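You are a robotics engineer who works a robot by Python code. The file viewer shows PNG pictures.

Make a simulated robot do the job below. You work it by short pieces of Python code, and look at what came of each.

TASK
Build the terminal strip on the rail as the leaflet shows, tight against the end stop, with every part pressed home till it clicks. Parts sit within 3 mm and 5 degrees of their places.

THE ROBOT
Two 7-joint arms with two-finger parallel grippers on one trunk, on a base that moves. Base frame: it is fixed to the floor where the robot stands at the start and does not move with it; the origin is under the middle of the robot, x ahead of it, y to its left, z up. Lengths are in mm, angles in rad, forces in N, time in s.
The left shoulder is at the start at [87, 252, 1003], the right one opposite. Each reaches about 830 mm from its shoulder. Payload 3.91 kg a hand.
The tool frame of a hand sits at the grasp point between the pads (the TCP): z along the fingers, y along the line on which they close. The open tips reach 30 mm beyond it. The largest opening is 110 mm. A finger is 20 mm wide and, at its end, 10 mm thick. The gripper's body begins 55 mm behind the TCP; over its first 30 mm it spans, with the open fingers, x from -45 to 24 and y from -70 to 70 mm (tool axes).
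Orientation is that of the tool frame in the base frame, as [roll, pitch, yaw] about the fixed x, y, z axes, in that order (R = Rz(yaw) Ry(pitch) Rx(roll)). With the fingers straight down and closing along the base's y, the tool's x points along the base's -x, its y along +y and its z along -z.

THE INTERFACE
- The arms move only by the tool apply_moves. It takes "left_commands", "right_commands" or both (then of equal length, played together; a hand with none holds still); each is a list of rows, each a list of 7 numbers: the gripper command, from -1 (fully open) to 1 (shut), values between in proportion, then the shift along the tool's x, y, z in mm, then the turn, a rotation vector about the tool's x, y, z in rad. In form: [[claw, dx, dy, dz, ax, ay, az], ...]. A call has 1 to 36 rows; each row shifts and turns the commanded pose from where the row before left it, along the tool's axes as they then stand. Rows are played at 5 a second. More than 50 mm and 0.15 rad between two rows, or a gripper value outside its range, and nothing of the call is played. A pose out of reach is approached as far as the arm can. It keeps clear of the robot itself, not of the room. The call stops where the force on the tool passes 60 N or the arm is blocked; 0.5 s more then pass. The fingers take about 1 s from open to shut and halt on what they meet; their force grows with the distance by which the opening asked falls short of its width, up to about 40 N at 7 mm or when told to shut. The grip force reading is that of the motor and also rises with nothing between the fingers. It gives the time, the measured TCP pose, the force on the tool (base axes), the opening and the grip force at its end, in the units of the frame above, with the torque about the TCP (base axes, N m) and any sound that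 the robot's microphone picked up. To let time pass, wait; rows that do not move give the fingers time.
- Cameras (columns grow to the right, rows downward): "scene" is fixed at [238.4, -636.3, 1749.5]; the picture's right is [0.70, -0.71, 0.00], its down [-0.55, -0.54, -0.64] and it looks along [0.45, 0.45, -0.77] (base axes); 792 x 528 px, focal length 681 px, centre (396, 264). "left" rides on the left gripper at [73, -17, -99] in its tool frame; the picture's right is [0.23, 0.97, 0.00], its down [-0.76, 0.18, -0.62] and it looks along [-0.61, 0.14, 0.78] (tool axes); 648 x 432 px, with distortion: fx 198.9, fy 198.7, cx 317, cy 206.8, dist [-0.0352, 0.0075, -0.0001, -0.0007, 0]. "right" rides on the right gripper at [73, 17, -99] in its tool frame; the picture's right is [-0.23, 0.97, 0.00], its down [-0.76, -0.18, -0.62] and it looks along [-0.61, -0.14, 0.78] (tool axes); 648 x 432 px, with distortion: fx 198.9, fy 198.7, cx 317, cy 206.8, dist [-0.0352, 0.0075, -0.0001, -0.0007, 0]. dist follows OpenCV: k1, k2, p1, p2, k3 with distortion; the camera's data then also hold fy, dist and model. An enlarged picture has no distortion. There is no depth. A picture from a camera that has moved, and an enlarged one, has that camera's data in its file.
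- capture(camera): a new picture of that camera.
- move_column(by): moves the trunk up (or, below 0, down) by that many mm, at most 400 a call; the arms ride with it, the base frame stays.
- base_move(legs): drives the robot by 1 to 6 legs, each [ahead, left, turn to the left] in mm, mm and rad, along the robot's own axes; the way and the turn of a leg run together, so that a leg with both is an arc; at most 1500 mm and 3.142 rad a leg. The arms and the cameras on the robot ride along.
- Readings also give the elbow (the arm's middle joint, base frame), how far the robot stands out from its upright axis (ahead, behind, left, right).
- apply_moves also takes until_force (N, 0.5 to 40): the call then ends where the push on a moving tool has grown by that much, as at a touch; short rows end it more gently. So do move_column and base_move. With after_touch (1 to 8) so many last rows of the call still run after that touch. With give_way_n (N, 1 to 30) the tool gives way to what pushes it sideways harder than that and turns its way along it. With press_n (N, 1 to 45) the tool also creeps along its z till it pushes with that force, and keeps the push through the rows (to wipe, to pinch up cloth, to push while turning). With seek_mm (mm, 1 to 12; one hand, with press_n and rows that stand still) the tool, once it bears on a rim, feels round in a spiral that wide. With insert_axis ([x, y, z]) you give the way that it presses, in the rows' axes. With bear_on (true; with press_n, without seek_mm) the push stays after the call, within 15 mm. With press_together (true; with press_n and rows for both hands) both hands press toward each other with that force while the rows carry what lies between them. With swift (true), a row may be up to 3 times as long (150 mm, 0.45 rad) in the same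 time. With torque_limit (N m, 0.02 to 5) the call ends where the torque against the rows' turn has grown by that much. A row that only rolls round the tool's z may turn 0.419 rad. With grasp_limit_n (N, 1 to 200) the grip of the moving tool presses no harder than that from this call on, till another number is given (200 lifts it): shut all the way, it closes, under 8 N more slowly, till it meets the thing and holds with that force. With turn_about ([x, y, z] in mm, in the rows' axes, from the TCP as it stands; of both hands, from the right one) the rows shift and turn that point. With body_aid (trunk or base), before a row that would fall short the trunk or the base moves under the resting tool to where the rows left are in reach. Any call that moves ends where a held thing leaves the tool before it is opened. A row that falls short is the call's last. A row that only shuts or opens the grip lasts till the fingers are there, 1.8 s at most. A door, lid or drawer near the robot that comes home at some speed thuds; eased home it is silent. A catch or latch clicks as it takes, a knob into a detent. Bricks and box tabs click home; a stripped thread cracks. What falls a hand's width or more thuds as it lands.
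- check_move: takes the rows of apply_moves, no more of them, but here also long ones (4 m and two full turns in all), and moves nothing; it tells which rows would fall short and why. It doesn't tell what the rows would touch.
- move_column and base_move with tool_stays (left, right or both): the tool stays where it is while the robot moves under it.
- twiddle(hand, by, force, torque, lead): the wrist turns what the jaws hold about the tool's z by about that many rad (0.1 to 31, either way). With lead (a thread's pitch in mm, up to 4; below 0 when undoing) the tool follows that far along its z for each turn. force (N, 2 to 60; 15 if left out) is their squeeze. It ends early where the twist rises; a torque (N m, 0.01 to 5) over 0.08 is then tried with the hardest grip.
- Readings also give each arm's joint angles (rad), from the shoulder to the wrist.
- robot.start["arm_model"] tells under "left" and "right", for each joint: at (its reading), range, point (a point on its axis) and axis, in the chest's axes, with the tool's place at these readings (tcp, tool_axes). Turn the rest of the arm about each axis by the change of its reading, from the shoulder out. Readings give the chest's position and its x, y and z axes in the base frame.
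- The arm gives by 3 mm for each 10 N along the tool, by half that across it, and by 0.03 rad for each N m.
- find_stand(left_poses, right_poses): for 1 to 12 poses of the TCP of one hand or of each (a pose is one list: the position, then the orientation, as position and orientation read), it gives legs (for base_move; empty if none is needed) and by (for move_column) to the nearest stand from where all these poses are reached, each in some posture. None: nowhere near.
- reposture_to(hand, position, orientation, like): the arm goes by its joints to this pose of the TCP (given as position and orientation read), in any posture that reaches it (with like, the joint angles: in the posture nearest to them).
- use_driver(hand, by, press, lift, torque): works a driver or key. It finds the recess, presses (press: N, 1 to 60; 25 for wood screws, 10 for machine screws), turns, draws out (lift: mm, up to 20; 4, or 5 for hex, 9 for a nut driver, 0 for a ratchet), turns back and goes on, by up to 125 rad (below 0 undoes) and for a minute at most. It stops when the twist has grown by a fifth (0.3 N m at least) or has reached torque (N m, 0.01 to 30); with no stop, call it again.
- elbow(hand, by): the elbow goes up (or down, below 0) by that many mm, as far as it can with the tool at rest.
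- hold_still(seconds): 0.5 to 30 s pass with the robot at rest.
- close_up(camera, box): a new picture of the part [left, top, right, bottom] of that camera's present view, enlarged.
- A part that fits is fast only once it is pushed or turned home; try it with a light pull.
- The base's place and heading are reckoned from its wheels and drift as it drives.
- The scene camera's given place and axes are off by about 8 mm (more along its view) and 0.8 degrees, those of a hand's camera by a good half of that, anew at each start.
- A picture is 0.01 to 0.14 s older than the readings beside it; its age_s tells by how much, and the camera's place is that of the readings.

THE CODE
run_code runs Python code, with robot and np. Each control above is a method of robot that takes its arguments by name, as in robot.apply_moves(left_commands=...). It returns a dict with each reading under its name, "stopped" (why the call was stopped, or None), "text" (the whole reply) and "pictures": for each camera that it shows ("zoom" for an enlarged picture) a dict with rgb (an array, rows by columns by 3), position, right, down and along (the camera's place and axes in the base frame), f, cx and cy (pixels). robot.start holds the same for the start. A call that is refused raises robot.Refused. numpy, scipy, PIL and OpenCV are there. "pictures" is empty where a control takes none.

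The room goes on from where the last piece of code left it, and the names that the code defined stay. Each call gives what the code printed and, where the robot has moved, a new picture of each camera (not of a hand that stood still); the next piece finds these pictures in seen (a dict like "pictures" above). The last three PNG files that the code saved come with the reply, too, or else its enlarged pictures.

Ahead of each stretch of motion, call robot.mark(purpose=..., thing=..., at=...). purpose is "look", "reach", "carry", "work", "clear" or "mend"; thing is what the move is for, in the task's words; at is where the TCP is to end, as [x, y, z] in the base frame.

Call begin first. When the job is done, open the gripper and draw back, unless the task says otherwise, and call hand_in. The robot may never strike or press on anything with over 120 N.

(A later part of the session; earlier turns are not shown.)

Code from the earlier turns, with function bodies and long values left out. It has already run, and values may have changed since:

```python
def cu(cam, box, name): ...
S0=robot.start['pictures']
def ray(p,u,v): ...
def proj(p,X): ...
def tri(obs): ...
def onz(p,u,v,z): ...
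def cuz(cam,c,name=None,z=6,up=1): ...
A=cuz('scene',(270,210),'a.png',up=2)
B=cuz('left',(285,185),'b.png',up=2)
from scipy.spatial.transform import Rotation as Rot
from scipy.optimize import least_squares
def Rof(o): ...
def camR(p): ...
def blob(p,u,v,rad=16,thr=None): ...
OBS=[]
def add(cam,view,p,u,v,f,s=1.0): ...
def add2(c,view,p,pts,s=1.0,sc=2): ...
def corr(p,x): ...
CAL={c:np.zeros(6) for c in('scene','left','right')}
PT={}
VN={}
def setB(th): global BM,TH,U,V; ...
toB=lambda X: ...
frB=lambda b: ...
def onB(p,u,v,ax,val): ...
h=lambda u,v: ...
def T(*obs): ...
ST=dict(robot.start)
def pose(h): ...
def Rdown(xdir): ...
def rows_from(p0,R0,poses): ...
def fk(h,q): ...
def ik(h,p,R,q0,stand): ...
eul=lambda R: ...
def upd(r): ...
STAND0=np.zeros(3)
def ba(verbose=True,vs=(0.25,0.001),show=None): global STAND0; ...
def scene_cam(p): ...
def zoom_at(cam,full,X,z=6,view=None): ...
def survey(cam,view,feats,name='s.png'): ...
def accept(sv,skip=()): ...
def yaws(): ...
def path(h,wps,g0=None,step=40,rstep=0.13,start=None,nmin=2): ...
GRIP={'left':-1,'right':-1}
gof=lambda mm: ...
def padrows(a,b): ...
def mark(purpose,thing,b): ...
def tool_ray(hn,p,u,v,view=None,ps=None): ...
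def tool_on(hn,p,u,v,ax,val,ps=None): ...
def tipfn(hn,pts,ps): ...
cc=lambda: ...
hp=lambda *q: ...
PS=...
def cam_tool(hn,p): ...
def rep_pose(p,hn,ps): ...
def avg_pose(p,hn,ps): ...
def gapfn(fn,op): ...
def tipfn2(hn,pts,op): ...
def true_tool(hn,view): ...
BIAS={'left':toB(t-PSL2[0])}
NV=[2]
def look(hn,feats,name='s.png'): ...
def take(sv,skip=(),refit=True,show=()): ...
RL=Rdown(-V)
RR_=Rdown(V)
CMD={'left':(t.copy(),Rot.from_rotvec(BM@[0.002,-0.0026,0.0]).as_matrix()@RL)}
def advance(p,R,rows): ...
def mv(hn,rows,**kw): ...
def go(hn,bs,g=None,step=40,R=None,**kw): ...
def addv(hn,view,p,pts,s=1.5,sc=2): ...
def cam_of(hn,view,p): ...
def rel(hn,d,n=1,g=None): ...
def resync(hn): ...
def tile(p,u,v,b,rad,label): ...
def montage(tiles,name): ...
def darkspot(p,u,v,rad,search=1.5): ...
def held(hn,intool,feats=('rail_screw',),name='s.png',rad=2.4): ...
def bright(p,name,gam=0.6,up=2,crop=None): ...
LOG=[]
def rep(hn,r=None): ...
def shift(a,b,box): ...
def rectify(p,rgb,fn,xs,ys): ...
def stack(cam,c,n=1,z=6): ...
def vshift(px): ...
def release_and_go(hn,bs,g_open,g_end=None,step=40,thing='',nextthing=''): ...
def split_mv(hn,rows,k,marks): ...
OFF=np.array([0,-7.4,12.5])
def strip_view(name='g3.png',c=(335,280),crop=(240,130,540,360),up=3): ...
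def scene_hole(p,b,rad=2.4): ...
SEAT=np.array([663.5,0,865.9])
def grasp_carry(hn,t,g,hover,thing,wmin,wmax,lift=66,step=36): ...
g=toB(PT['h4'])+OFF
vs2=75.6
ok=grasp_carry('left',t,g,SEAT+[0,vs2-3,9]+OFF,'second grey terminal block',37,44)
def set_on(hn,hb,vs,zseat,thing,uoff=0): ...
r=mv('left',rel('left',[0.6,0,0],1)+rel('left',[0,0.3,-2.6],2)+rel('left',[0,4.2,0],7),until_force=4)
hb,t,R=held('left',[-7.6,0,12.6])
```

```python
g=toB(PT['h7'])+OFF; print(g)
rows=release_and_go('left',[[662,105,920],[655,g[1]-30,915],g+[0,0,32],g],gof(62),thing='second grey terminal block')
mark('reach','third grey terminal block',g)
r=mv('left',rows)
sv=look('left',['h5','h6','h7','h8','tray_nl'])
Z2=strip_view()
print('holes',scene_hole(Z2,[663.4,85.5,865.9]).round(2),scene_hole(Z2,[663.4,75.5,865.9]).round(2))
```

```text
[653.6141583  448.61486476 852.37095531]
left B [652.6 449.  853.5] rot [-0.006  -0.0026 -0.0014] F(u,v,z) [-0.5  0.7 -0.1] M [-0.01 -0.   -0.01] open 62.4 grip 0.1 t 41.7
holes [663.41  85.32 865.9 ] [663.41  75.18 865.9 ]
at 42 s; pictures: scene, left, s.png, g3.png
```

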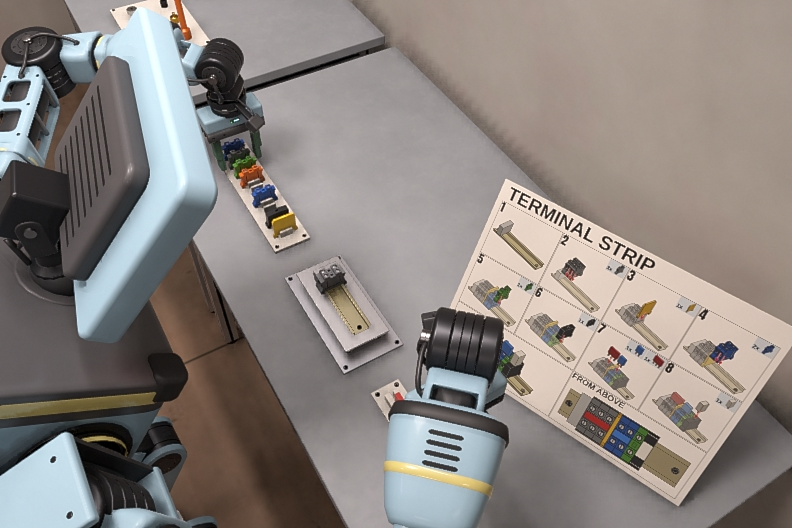

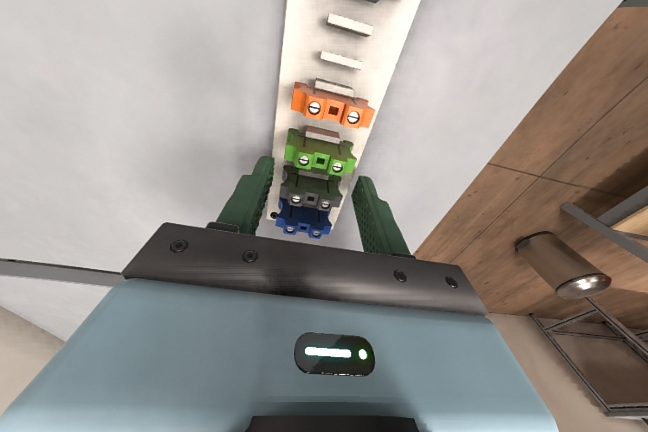

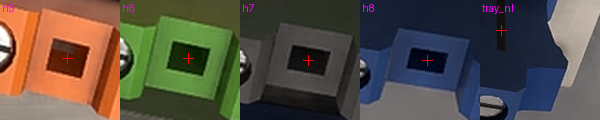

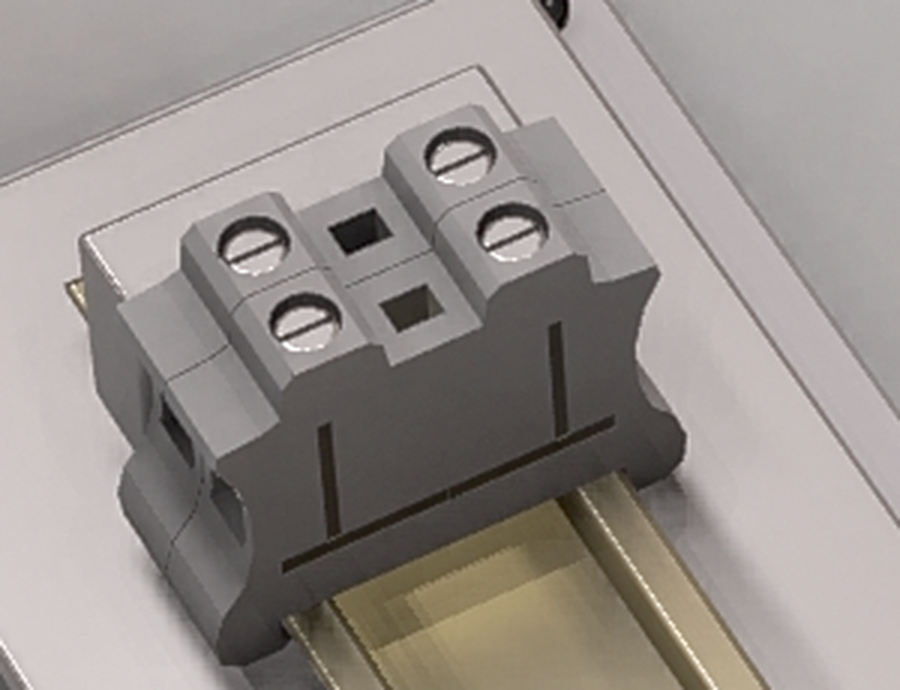

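```python
t,R=take(sv,skip=('h5','tray_nl'),show=['h7','k3_h','k4_h','k7_h','rail_screw','h1','h3','h6','h8'])
def take(sv,skip=(),show=(),extra=None):
    """locate one view against the frozen map; extra=(hand obs, scene obs, in-tool guess, its sd) of a held point"""
    hn,view,found=sv
    ob=[(avg_pose(p,hn,PS[view]),u,v,PT[f]) for f,(p,u,v) in found.items() if f not in skip]
    p0=ob[0][0] if ob else avg_pose(extra[0][0],hn,PS[view])
    def tool(x): return cam_tool(hn,corr(p0,x[:6]))
    def res(x):
        o=[x[:3]/0.7,x[3:6]/0.001]
        for p,u,v,X in ob: o.append((proj(corr(p,CAL[hn]+x[:6]),X)[0]-[u,v])/1.2)
        if extra:
            (ph,uh,vh),(ps,us,vs_),it,sd=extra; t,R=tool(x); X=t+R@x[6:9]
            o+=[(proj(corr(avg_pose(ph,hn,PS[view]),CAL[hn]+x[:6]),X)[0]-[uh,vh])/1.2,(proj(scene_cam(ps),X)[0]-[us,vs_])/0.8,(x[6:9]-it)/sd]
        return np.concatenate(o)
    x0=np.r_[np.zeros(6),extra[2]] if extra else np.zeros(6)
    s=least_squares(res,x0,x_scale=np.r_[1,1,1,.001,.001,.001,1,1,1][:len(x0)]); VN[view]=s.x[:6]; t,R=tool(s.x); Rn=RL if hn=='left' else RR_
    BIAS[hn]=toB(t-PS[view][0])
    print(view,'true',toB(t).round(1),'bias',BIAS[hn].round(1),'rot',(BM.T@Rot.from_matrix(R@Rn.T).as_rotvec()).round(4),'max res',np.abs(s.fun).max().round(1))
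    for f in show: print('  ',f,toB(PT[f]).round(1),'in tool',(R.T@(PT[f]-t)).round(1))
    if extra:
        X=t+R@s.x[6:9]; print('   held point',toB(X).round(1),'in tool',s.x[6:9].round(1)); return toB(X),t,R
    return t,R
def held(hn,intool,feats=('rail_screw',),name='s.png',rad=2.4,sd=(1.0,0.5,0.5)):
    NV[0]+=1; view=hn+str(NV[0]); PS[view]=pose(hn); intool=np.array(intool,float)
    t,R=pose(hn); X=t+R@intool; tiles=[]
    sv_=survey(hn,view,list(feats),'s0.png')
    for ff,(p,u,v) in sv_[2].items(): tiles.append(tile(p,u,v,(0,u,v),12,ff))
    full=robot.capture(camera=hn)['pictures'][hn]
    tc,Rc=cam_tool(hn,full); Xc=tc+Rc@intool
    p=zoom_at(hn,full,Xc,4); u,v=proj(corr(p,CAL[hn]),Xc)[0]; rr=rad*p['f']/((Xc-p['position'])@p['along']); b=darkspot(p,u,v,rr*0.85,search=1.0)
    oh=(p,b[1],b[2]); tiles.append(tile(p,u,v,b,rr,hn))
    p=zoom_at('scene',S0['scene'],X,6); u,v=proj(scene_cam(p),X)[0]; rr=rad*p['f']/((X-p['position'])@p['along']); b=darkspot(p,u,v,rr*0.85,search=1.2)
    os_=(p,b[1],b[2]); tiles.append(tile(p,u,v,b,rr,'scene'))
    import os; os.remove('s0.png'); montage(tiles,name)
    return take(sv_,extra=(oh,os_,intool,np.array(sd)))
for z in(865,865.5,866): print(z,scene_hole(Z2,[663.4,85.5,z]).round(2),scene_hole(Z2,[663.4,75.5,z]).round(2))
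```

```text
rms 0.17 bad []
left12 true [652.1 448.5 853.5] bias to reading [-0.5 -0.6 -0. ] rot [-0.0046 -0.0039 -0.0031]
   h7 [653.7 456.1 839.9] in tool [-7.7 -1.6 13.6]
   k3_h [663.1  85.1 865.8] in tool [363.4 -12.2 -10.6]
   k4_h [663.   84.8 865.7] in tool [363.7 -12.1 -10.5]
   k7_h [663.8  75.8 864. ] in tool [372.7 -12.9  -8.8]
   rail_screw [663.4 -15.8 830. ] in tool [464.1 -12.7  25.6]
   h1 [653.5 276.1 840.1] in tool [172.3  -1.9  14.2]
   h3 [653.6 336.3 839.9] in tool [112.1  -1.8  14.1]
   h6 [653.7 426.2 839.9] in tool [22.2 -1.6 13.7]
   h8 [653.8 486.1 839.9] in tool [-37.7  -1.5  13.4]
865 [663.72  85.99 865.  ] [663.72  75.83 865.  ]
865.5 [663.56  85.62 865.5 ] [663.56  75.47 865.5 ]
866 [663.4   85.26 866.  ] [663.4   75.11 866.  ]
at 42 s; pictures: none, as the robot has not moved
```

```python
def grasp_carry(hn,t,intool,want,hole_hover,thing,wmin,wmax,lift=66,step=36,tol=(0.9,2.2,2.0)):
    """intool: where the part's mark is in the tool now; want: where it should be"""
    R=CMD[hn][1]; e=np.array(intool)-want; rows=[]
    CMD[hn]=(0.5*(CMD[hn][0]+t),R); it=np.array([intool[0],0,intool[2]])
    if (np.abs(e)>tol).any(): rows=[[GRIP[hn]]+[float(x) for x in 0.85*e]+[0,0,0]]; it=np.array(intool)-0.85*e; it[1]=0
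    mark('reach',thing,toB(t))
    r=mv(hn,rows+[[1,0,0,0,0,0,0]])
    if not(wmin<ST[hn+'_opening']<wmax): print('unexpected opening'); return None
    Rn=RL if hn=='left' else RR_
    hover=np.array(hole_hover)-toB(Rn@it)
    b0=toB(CMD[hn][0]); mark('carry',thing,hover); s=np.sign(hover[1]-b0[1])
    top=max(b0[2]+lift,hover[2]+42)
    go(hn,[b0+[0,0,44],[b0[0]+1,b0[1]+s*14,b0[2]+lift],[hover[0],hover[1]-s*25,top+2],[hover[0],hover[1]+s*2,top-10],hover],step=step)
    return it
WANT=np.array([-7.5,0,12.5]); ZS=865.7
it=grasp_carry('left',t,R.T@(PT['h7']-t),WANT,[663.5,65.3-3,ZS+9],'third grey terminal block',37,44)
if it is not None: hb,t,R=held('left',it)
```

```text
left B [652.8 449.  853.8] rot [-0.001   0.0036 -0.0034] F(u,v,z) [ 0.6 -0.  -0.8] M [-0.01 -0.07 -0.01] open 40.2 grip 40.2 t 42.5
  > left_mean force: [0.36, 0.04, -0.05]
  > right_mean force: [0.11, 0.08, 0.02]
left B [664.   55.6 890. ] rot [-0.003   0.0036 -0.0024] F(u,v,z) [-0.6  0.5  0.2] M [-0.01 -0.02  0.03] open 40.2 grip 39.7 t 46.0
left13 true [663.4  53.8 888.9] bias [-0.5 -1.8 -1.1] rot [-0.0044  0.0017 -0.0011] max res 0.5
   held point [663.5  61.4 875.4] in tool [-7.7 -0.1 13.5]
at 46 s; pictures: scene, left, s.png
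```

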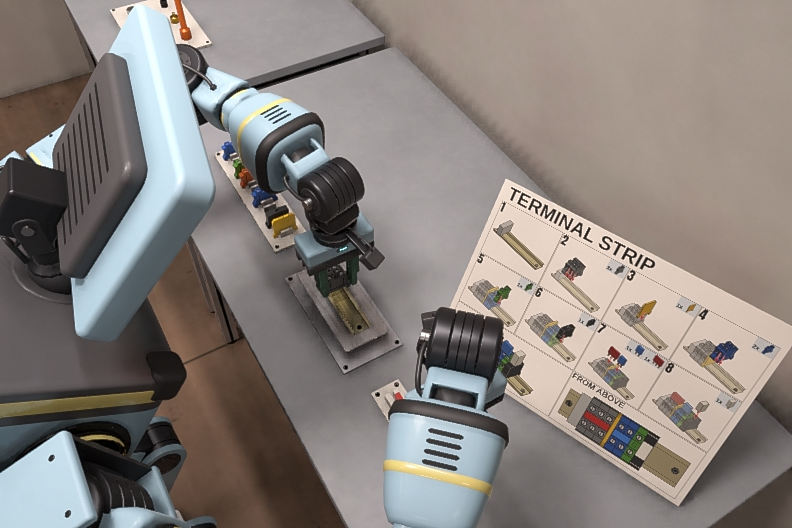

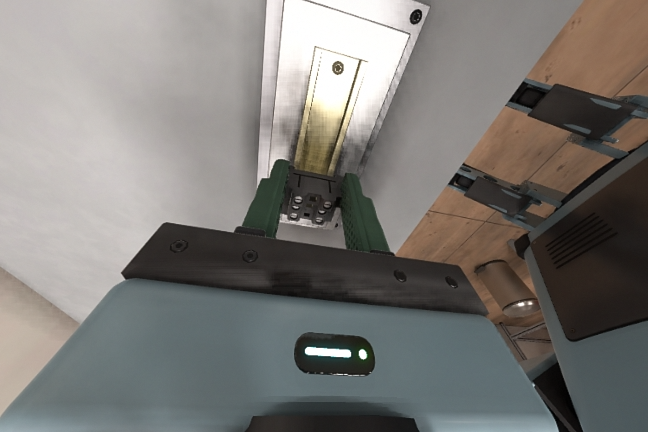

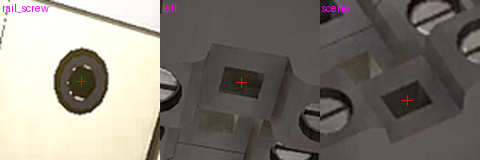

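```python
def heard(r): return 'heard' in r['text']
def set_on(hn,hb,target,thing,force=20):
    d=np.array(target)-hb
    mark('carry',thing,toB(pose(hn)[0])+d)
    rows=rel(hn,[d[0],(d[1]-1.0)*0.6,-3],1)+rel(hn,[0,(d[1]-1.0)*0.4,d[2]+3+0.8],3)+rel(hn,[0,3.6,-0.6],6)
    r=mv(hn,rows,until_force=4)
    if r['stopped']: resync(hn)
    if heard(r): return True
    low=pose(hn)[0][2]-(PS[hn+str(NV[0])][0][2]+d[2])
    if low>2.2: print('stopped high by',low.round(1)); return False
    mark('work',thing,toB(pose(hn)[0])-[0,0,max(low,0)])
    r=mv(hn,rel(hn,[0,1.0,0],2)+rel(hn,[0,0,0],3),press_n=force)
    return heard(r)
ok=set_on('left',hb,[663.5,65.3,ZS],'third grey terminal block'); print(ok)
```

```text
left B [663.6  57.8 880.2] rot [-0.009   0.0006 -0.0024] F(u,v,z) [ 1.2 -2.4 -0.7] M [-0.09 -0.02 -0.01] open 40.2 grip 40.1 t 48.1
left B [663.5  59.5 879.1] rot [-0.01   -0.0016 -0.0024] F(u,v,z) [ 2.  -7.9 18.9] M [0.09 0.14 0.02] open 40.2 grip 40.4 t 49.3
  > left_mean force: [-0.07, -7.24, 19.26]
  > right_mean force: [0.04, -0.05, 0.21]
  > heard: snap
True
at 49 s; pictures: scene, left
```

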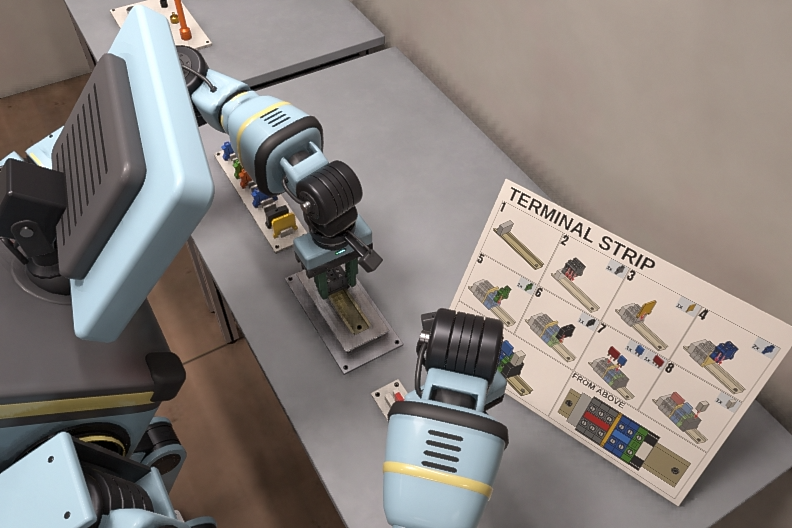

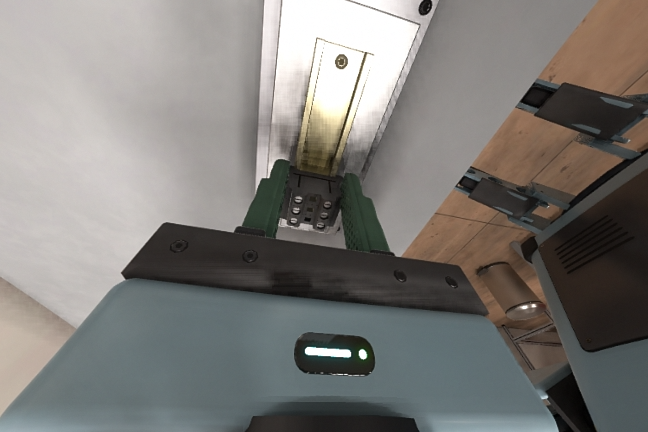

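```python
def cam0(hn,p):
    q=dict(p); q['position']=[x[2] for x in OBS if x[1]==hn+'0'][0]['position']; q=corr(q,CAL[hn]+VN[hn+'0'])
    Ri=Rot.from_rotvec([0,0,-STAND0[2]]).as_matrix(); q['position']=Ri@(q['position']-[STAND0[0],STAND0[1],0])
    for k in('right','down','along'): q[k]=Ri@q[k]
    return q
Ac=scene_cam(A); Bc=cam0('left',B)
print('yellow',T((Ac,*h(845,663)),(Bc,*h(462,424))),T((Ac,*h(1067,577)),(Bc,*h(411,552))),T((Ac,*h(831,643)),(Bc,*h(480,431))),T((Ac,*h(1058,557)),(Bc,*h(428,558))))
YV=toB(PT['h1'])[1]-30.0
g=np.array([653.6,YV-8.9,852.5]); print(g)
BIAS['left']=np.array([-0.4,-0.8,-0.5])
rows=release_and_go('left',[[662,95,920],[655,g[1]-28,917],g+[0,0,32],g],gof(62),thing='third grey terminal block')
mark('reach','yellow partition plate',g)
r=mv('left',rows)
sv=look('left',['tray_nr','tray_fr','h1','h3'])
Z3=strip_view()
print('holes',[scene_hole(Z3,[663.4,v,ZS]).round(2) for v in(85.5,75.4,65.3)])
Y1=cuz('left',(315,185),'g.png',z=4,up=2)
```

```text
yellow (array([635.7, 244.1, 850.2]), [0.2, 0.2]) (array([672.2, 244.5, 849.9]), [0.5, 0.5]) (array([635.3, 248.1, 850.9]), [0.3, 0.3]) (array([672.4, 248.5, 849.9]), [0.1, 0.1])
[653.6        237.23194803 852.5       ]
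left B [654.1 239.9 850. ] rot [ 0.002  -0.0026  0.0066] F(u,v,z) [ 0.5 -0.4 -0.4] M [-0.    0.02  0.02] open 62.1 grip 0.0 t 51.9
holes [array([663.5 ,  85.49, 865.7 ]), array([663.5 ,  75.33, 865.7 ]), array([663.55,  65.12, 865.7 ])]
at 52 s; pictures: scene, left, s.png, g3.png, g.png
```

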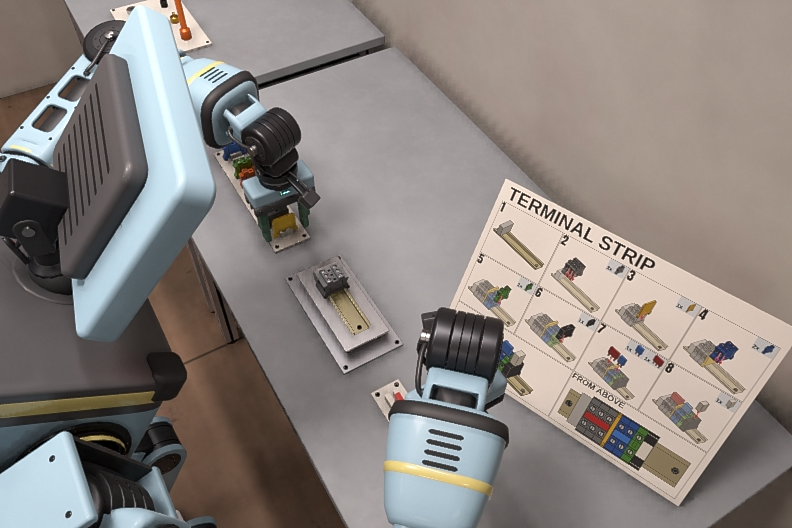

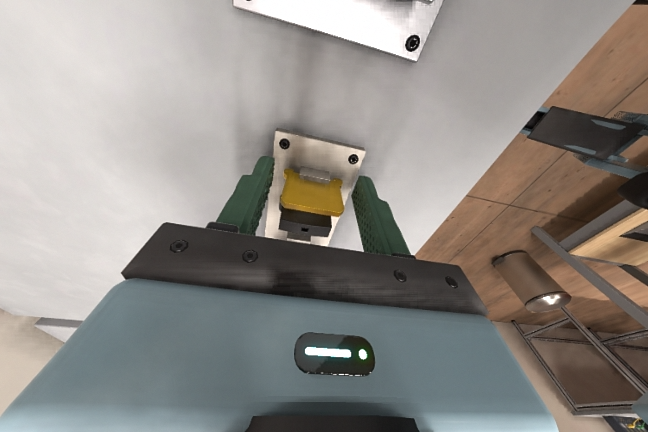

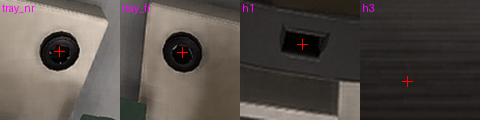

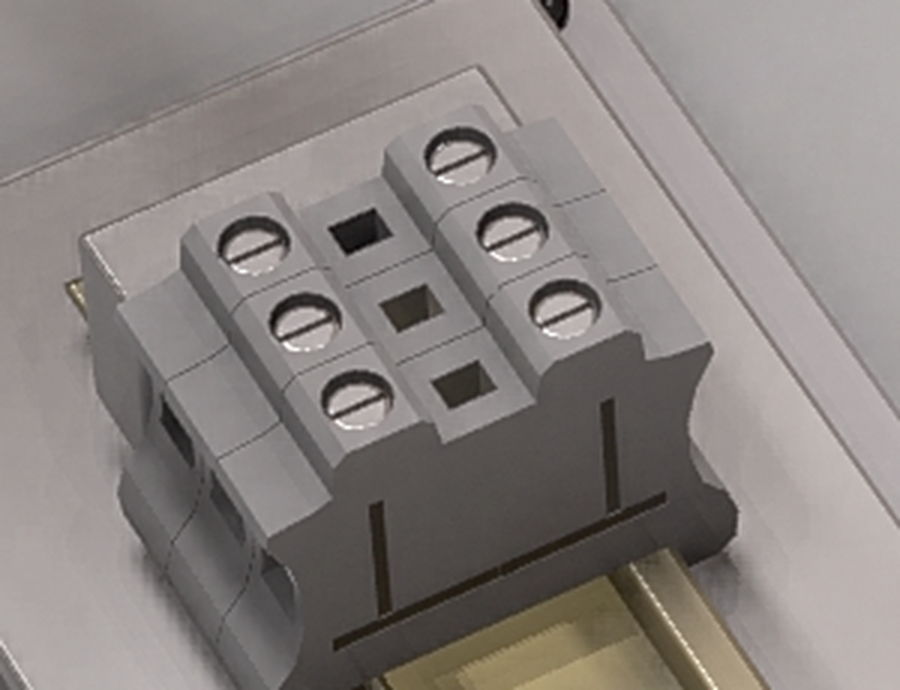

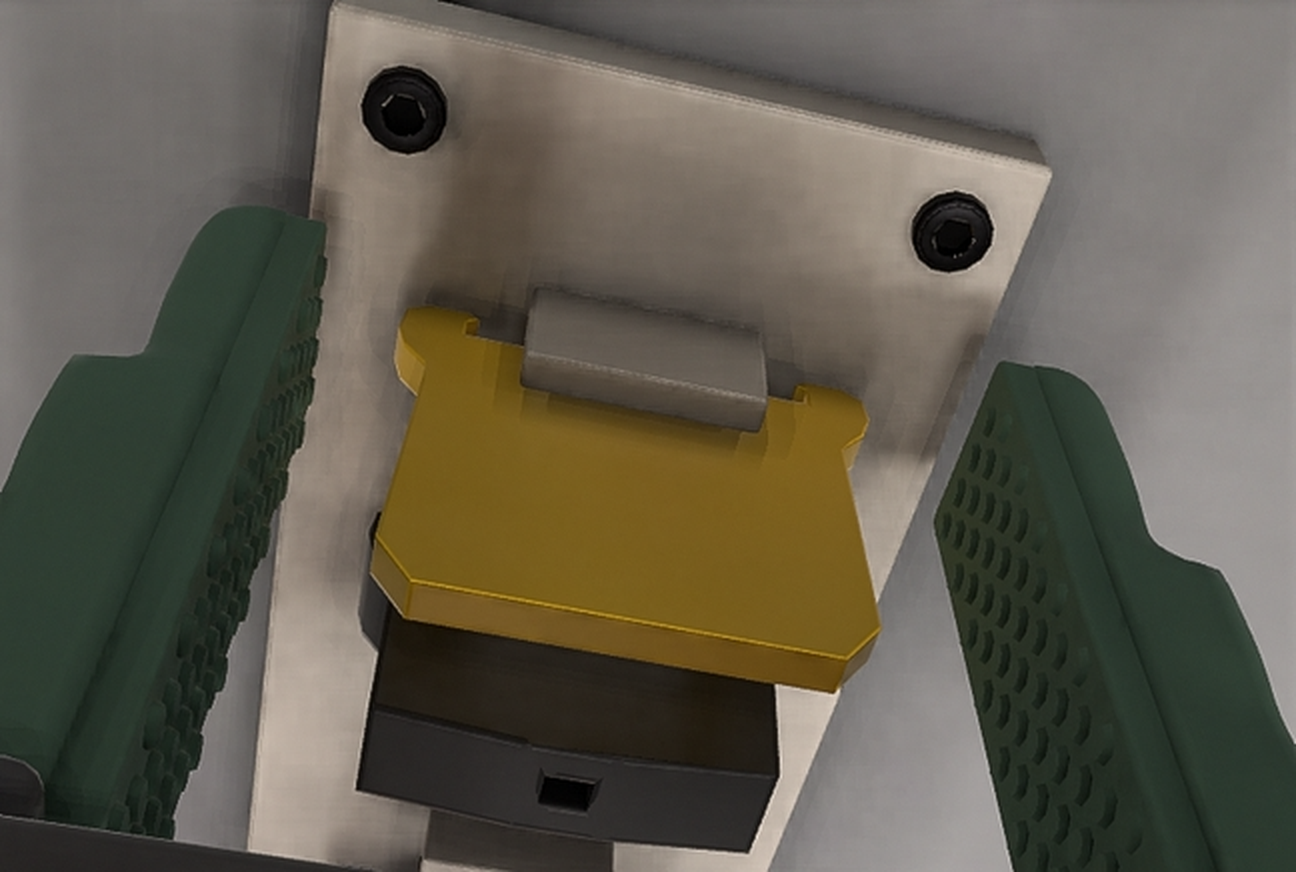

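```python
for i,v in enumerate((85.49,75.31,65.12)): PT['hs%d'%(i+1)]=frB([663.5,v,ZS])
t,R=take(sv,skip=('h3',),show=['h1'])
y1=cam_of('left',sv[1],Y1)
for q,qs in(((412,579),(1067,577)),((845,657),(845,663)),((407,618),(1058,557)),((837,692),(831,643))):
    X,e=tri([(y1,*h(*q)),(Ac,*h(*qs))]); X2=onz(y1,*h(*q),850.3); print(toB(X).round(1),e,toB(X2).round(1),'tool',(R.T@(X2-t)).round(1))
```

```text
left14 true [653.1 239.9 850. ] bias [-1. -0. -0.] rot [ 0.0003 -0.0027  0.004 ] max res 1.5
   h1 [653.5 276.1 840.1] in tool [-36.3  -0.5   9.9]
[671.7 244.4 849.9] [0.3, 0.3] [671.6 244.4 850.3] tool [ -4.5 -18.6  -0.3]
[635.6 243.5 851.2] [0.1, 0.1] [635.3 244.4 850.3] tool [-4.6 17.8 -0.4]
[671.5 246.4 852.5] [0.2, 0.2] [671.5 248.5 850.3] tool [ -8.6 -18.5  -0.3]
[635.3 247.2 851.9] [0.2, 0.2] [634.8 248.3 850.3] tool [-8.5 18.3 -0.4]
at 52 s; pictures: none, as the robot has not moved
```

```python
CMD['left']=(t.copy(),CMD['left'][1])
mark('reach','yellow partition plate',toB(t)+[0.3,-2.3,2.3])
r=mv('left',rel('left',[0.3,-2.3,2.3],1,g=gof(52)))
sv=look('left',['tray_nr','tray_fr','h1']); t,R=take(sv)
YP=frB([653.4,246.4,850.3]); print('plate top in tool',(R.T@(YP-t)).round(2))
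```

```text
left B [654.4 237.4 854.1] rot [ 0.     -0.0026  0.0066] F(u,v,z) [ 0.5  0.5 -0.3] M [-0.04  0.02  0.03] open 52.3 grip 0.0 t 52.7
left15 true [653.8 236.9 853.6] bias [-0.5 -0.4 -0.5] rot [ 0.0001 -0.0023  0.0053] max res 0.4
plate top in tool [-9.46  0.4   3.26]
at 53 s; pictures: scene, left, s.png
```

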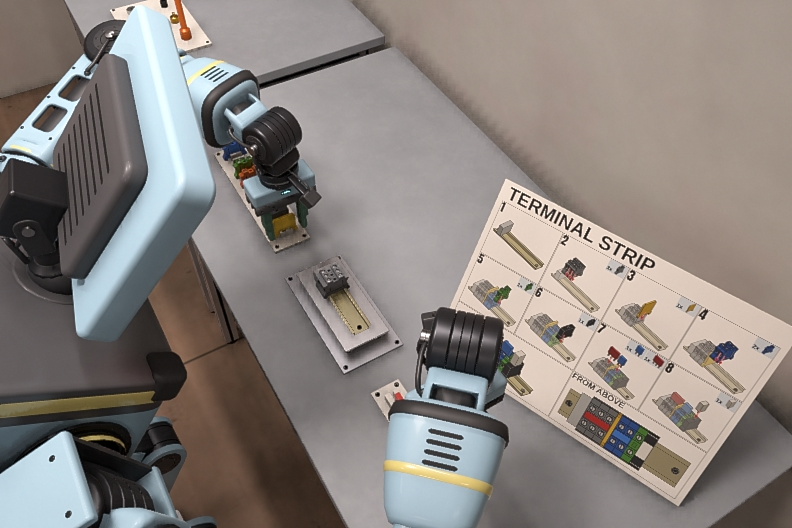

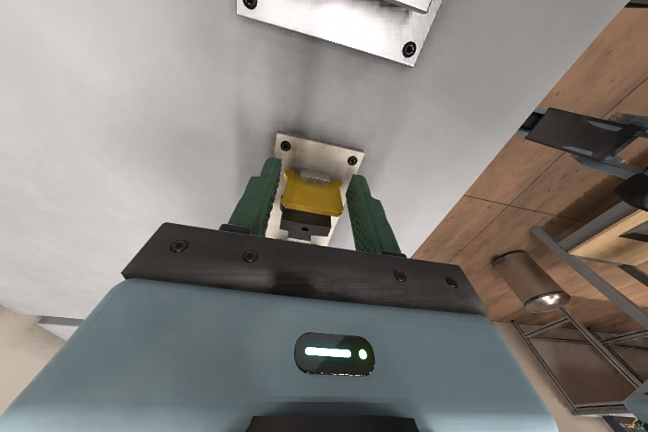

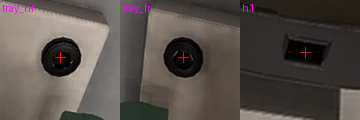

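```python
CMD['left']=(t.copy(),CMD['left'][1])
r=mv('left',rel('left',[-0.2,0.7,0],1,g=gof(48))+[[1,0,0,0,0,0,0]])
sv=look('left',['tray_nr','tray_fr','h1']); t,R=take(sv)
Y2=cuz('left',(315,185),'g.png',z=4,up=2)
print('plate top in tool',(R.T@(YP-t)).round(2))
```

```text
left B [653.9 239.  853.8] rot [ 0.001  -0.0066  0.0066] F(u,v,z) [-0.2 -0.4  2.4] M [ 0.01 -0.02  0.  ] open 42.5 grip 39.9 t 54.0
left16 true [653.3 238.2 853.7] bias [-0.6 -0.8 -0.1] rot [ 0.0003 -0.0051  0.0052] max res 0.7
plate top in tool [-8.24 -0.14  3.36]
at 54 s; pictures: scene, left, s.png, g.png
```

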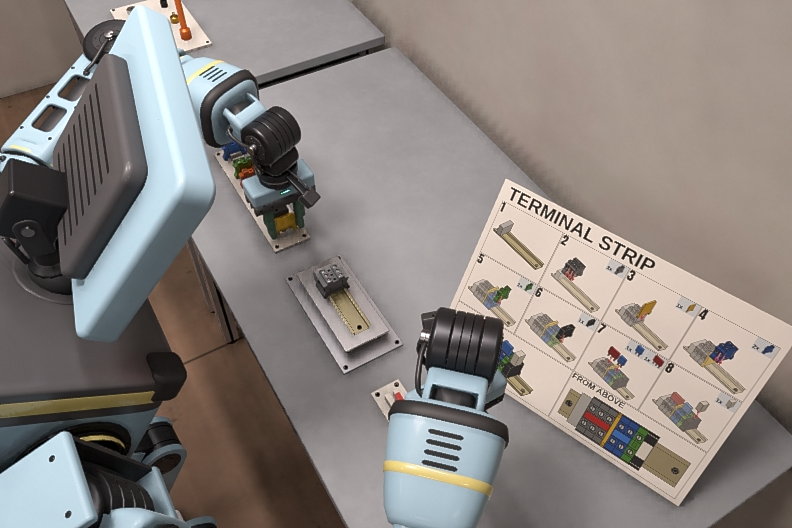

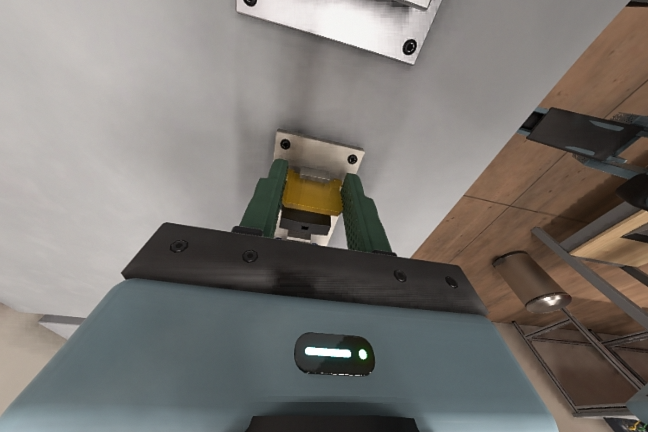

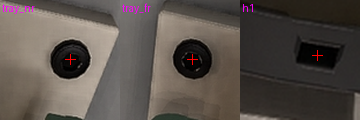

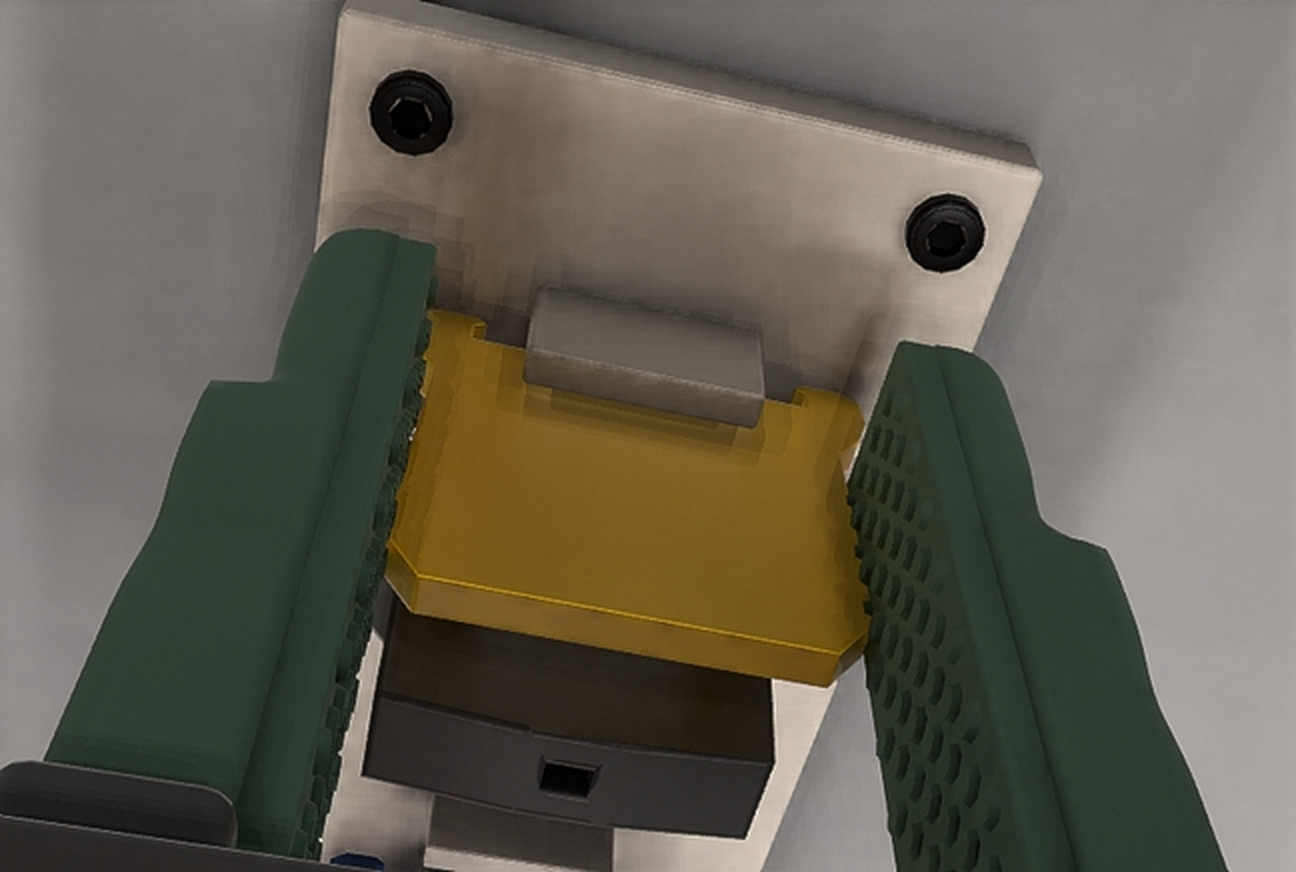

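```python
def carry(hn,it,mark_hover,thing,lift=66,step=36):
    Rn=RL if hn=='left' else RR_
    hover=np.array(mark_hover)-toB(Rn@np.array(it))
    b0=toB(CMD[hn][0]); mark('carry',thing,hover); s=np.sign(hover[1]-b0[1])
    top=max(b0[2]+lift,hover[2]+46)
    return go(hn,[b0+[0,0,44],[b0[0]+1,b0[1]+s*14,b0[2]+lift],[hover[0],hover[1]-s*25,top+2],[hover[0],hover[1]+s*2,top-10],hover],step=step)
ity=np.array([-8.3,0,3.3])
r=carry('left',ity,[663.5,57.9-3.5,876.1+9],'yellow partition plate')
sv=look('left',['rail_screw','base_nr','hs1','hs2'])
Y3=cuz('left',(315,185),'g.png',z=4,up=2); print('in hand',shift(Y2,Y3,(220,275,400,330)))
Y4=strip_view(crop=(260,130,560,380))
```

```text
left B [663.7  46.2 887.7] rot [ 0.     -0.0046  0.0066] F(u,v,z) [ 0.3 -0.2 -0.2] M [ 0.02 -0.01  0.01] open 42.5 grip 39.5 t 56.4
in hand (-11.4, -2.07, 0.61)
at 56 s; pictures: scene, left, s.png, g.png, g3.png
```

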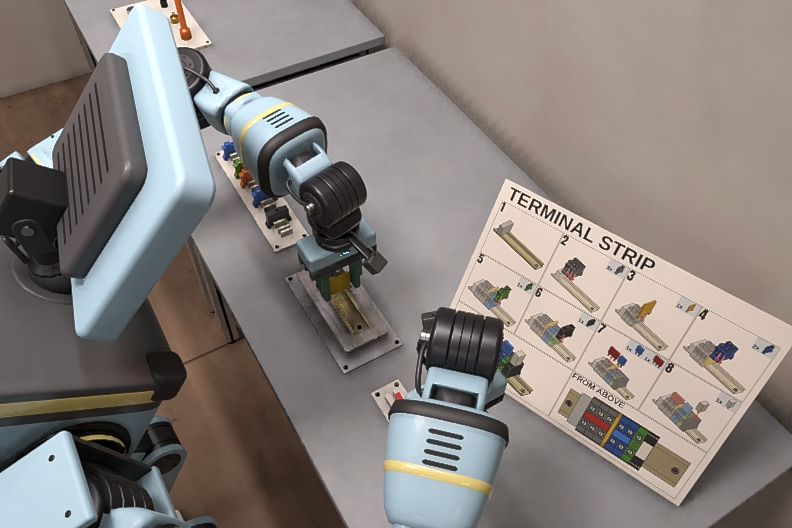

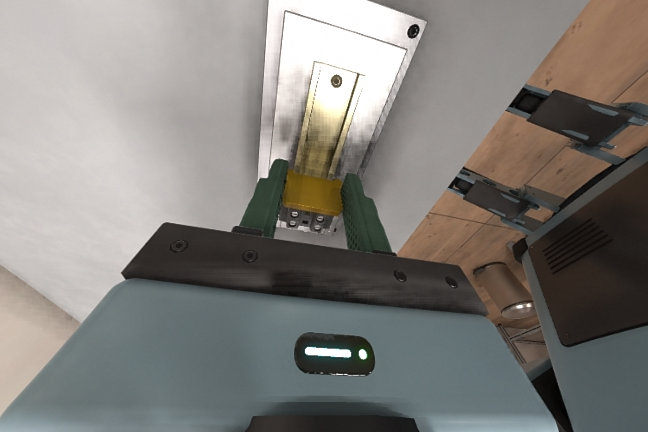

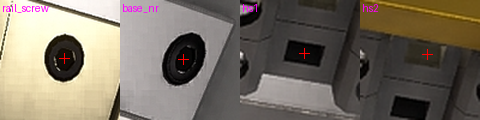

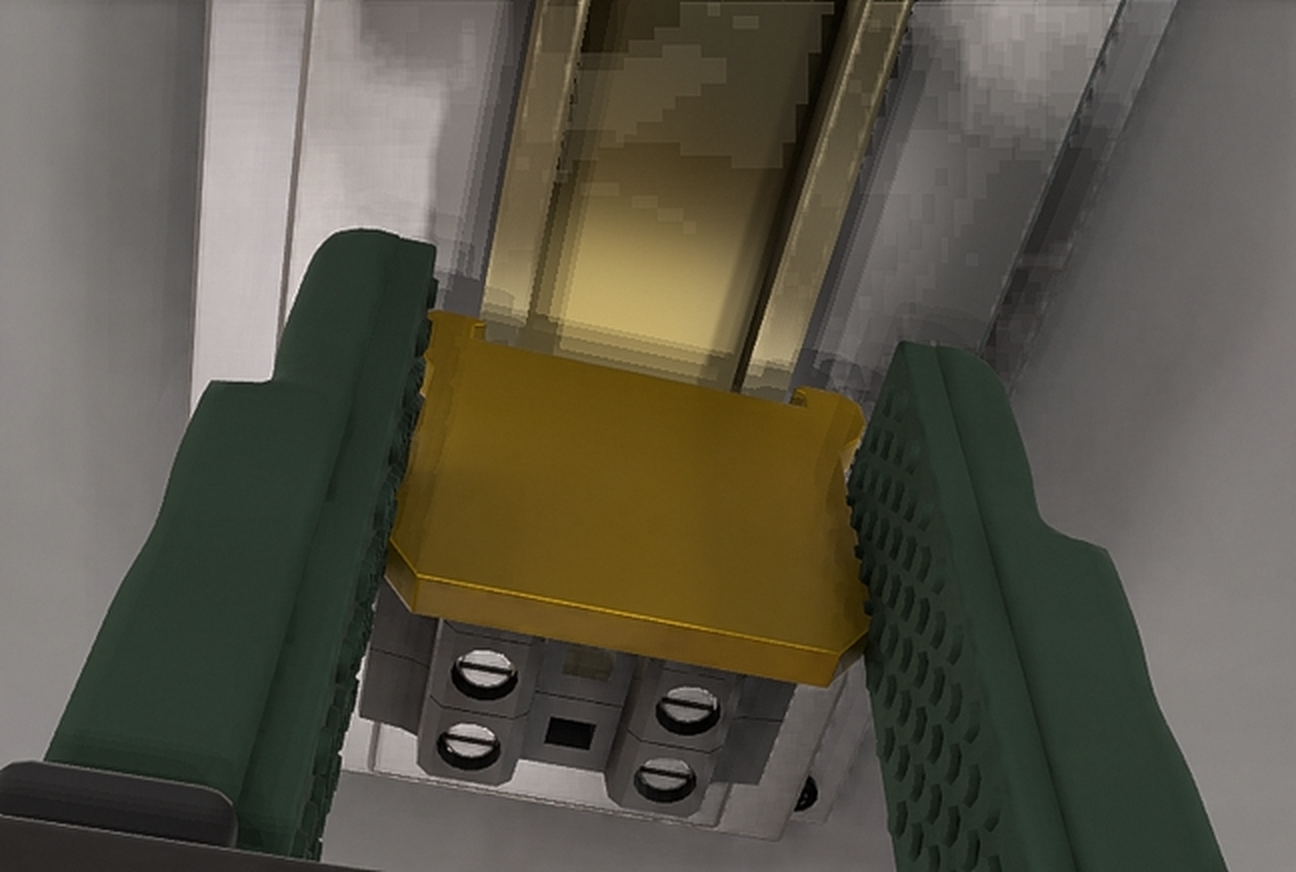

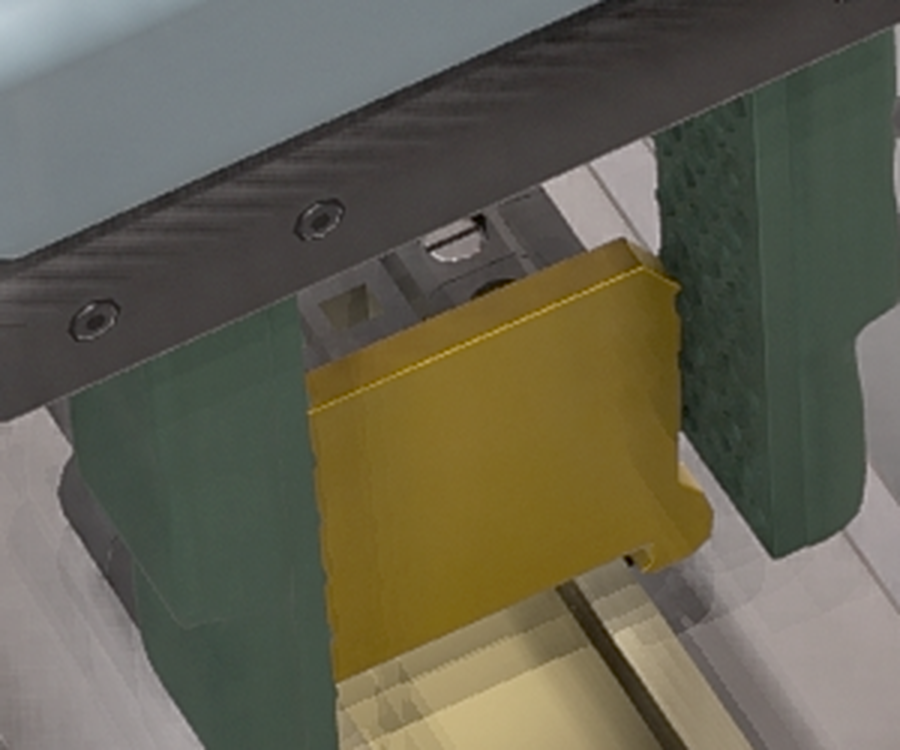

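```python
t,R=take(sv,skip=('hs2',))
y3=cam_of('left',sv[1],Y3)
top=toB(t+R@ity); print('plate top',top.round(1))
ft=[onB(y3,*h(*q),1,top[1]-2) for q in((470,338),(806,407))]; print('seat corners',np.round(ft,1))
hb=top.copy(); hb[0]=0.5*(ft[0][0]+ft[1][0]); print(hb.round(1))
if abs(hb[0]-top[0])<0.8:
    ok=set_on('left',hb,[663.5,57.9,876.1],'yellow partition plate',force=16); print(ok)
```

```text
left17 true [663.7  46.1 887.7] bias [-0.  -0.2 -0. ] rot [-0.0002 -0.0031  0.0031] max res 0.9
plate top [663.7  54.4 884.4]
seat corners [[681.5  52.4 845.1]
 [645.7  52.4 845.3]]
[663.6  54.4 884.4]
left B [663.3  50.5 881.4] rot [ 0.     -0.0046  0.0066] F(u,v,z) [ 0.1  0.  -0.1] M [0.02 0.01 0.02] open 42.3 grip 39.9 t 58.8
  > heard: pop, pop
  > stopped in row 9 (left hand): the force on the tool changed by as much as was asked; the commanded pose now lies on the row's line, as far along as the tool got
True
at 59 s; pictures: scene, left
```

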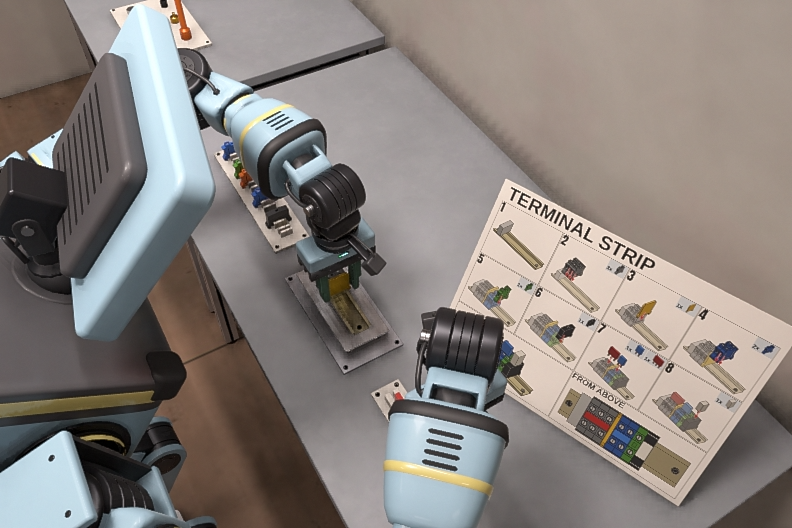

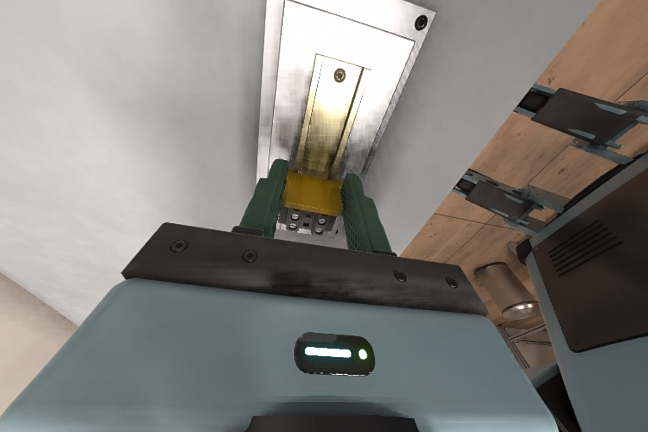

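```python
print(LOG[-1])
sv=look('left',['rail_screw','base_nr','hs1','hs2'])
Y5=cuz('left',(315,200),z=4); bright(Y5,'g.png',gam=0.7)
Y6=strip_view(crop=(220,130,560,400))
```

```text
clock: 58.8
left_position: [655.4, -113.8, 881.4]
left_orientation: [-3.137, 0.0, -1.812]
left_ft_force: [0.1, 0.0, -0.1]
left_moment: [0.02, 0.01, 0.02]
left_opening: 42.3
left_grip_force: 39.9
left_joint angles: [2.485, 0.182, -1.73, 1.564, -1.285, 1.471, -0.22]
left_elbow: [634.3, 194.6, 1092.0]
right_position: [560.7, -431.1, 960.2]
right_orientation: [3.141, -0.002, 1.328]
right_ft_force: [-0.8, 0.8, 0.2]
right_moment: [0.01, -0.01, 0.0]
right_opening: 40.0
right_grip_force: 0.0
right_joint angles: [2.524, 1.073, -1.541, 1.834, -1.328, 1.836, -0.778]
right_elbow: [292.3, -558.1, 1064.9]
left joints allow a turn about the tool's z of: [2.793, -3.491]
trunk travel left (down, up): [-261.0, 254.0]
robot x, y, heading: [167.3, 21.7, -0.243]
stands out: [561.0, 320.0, 345.0, 599.0]
chest position: [237.1, 1.4, 1014.1]
chest axes: [[0.7879, -0.1986, -0.5828], [0.2444, 0.9697, 0.0], [0.5652, -0.1425, 0.8126]]
heard: pop, pop
stopped in row 9 (left hand): the force on the tool changed by as much as was asked; the commanded pose now lies on the row's line, as far along as the tool got
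at 59 s; pictures: s.png, g.png, g3.png
```

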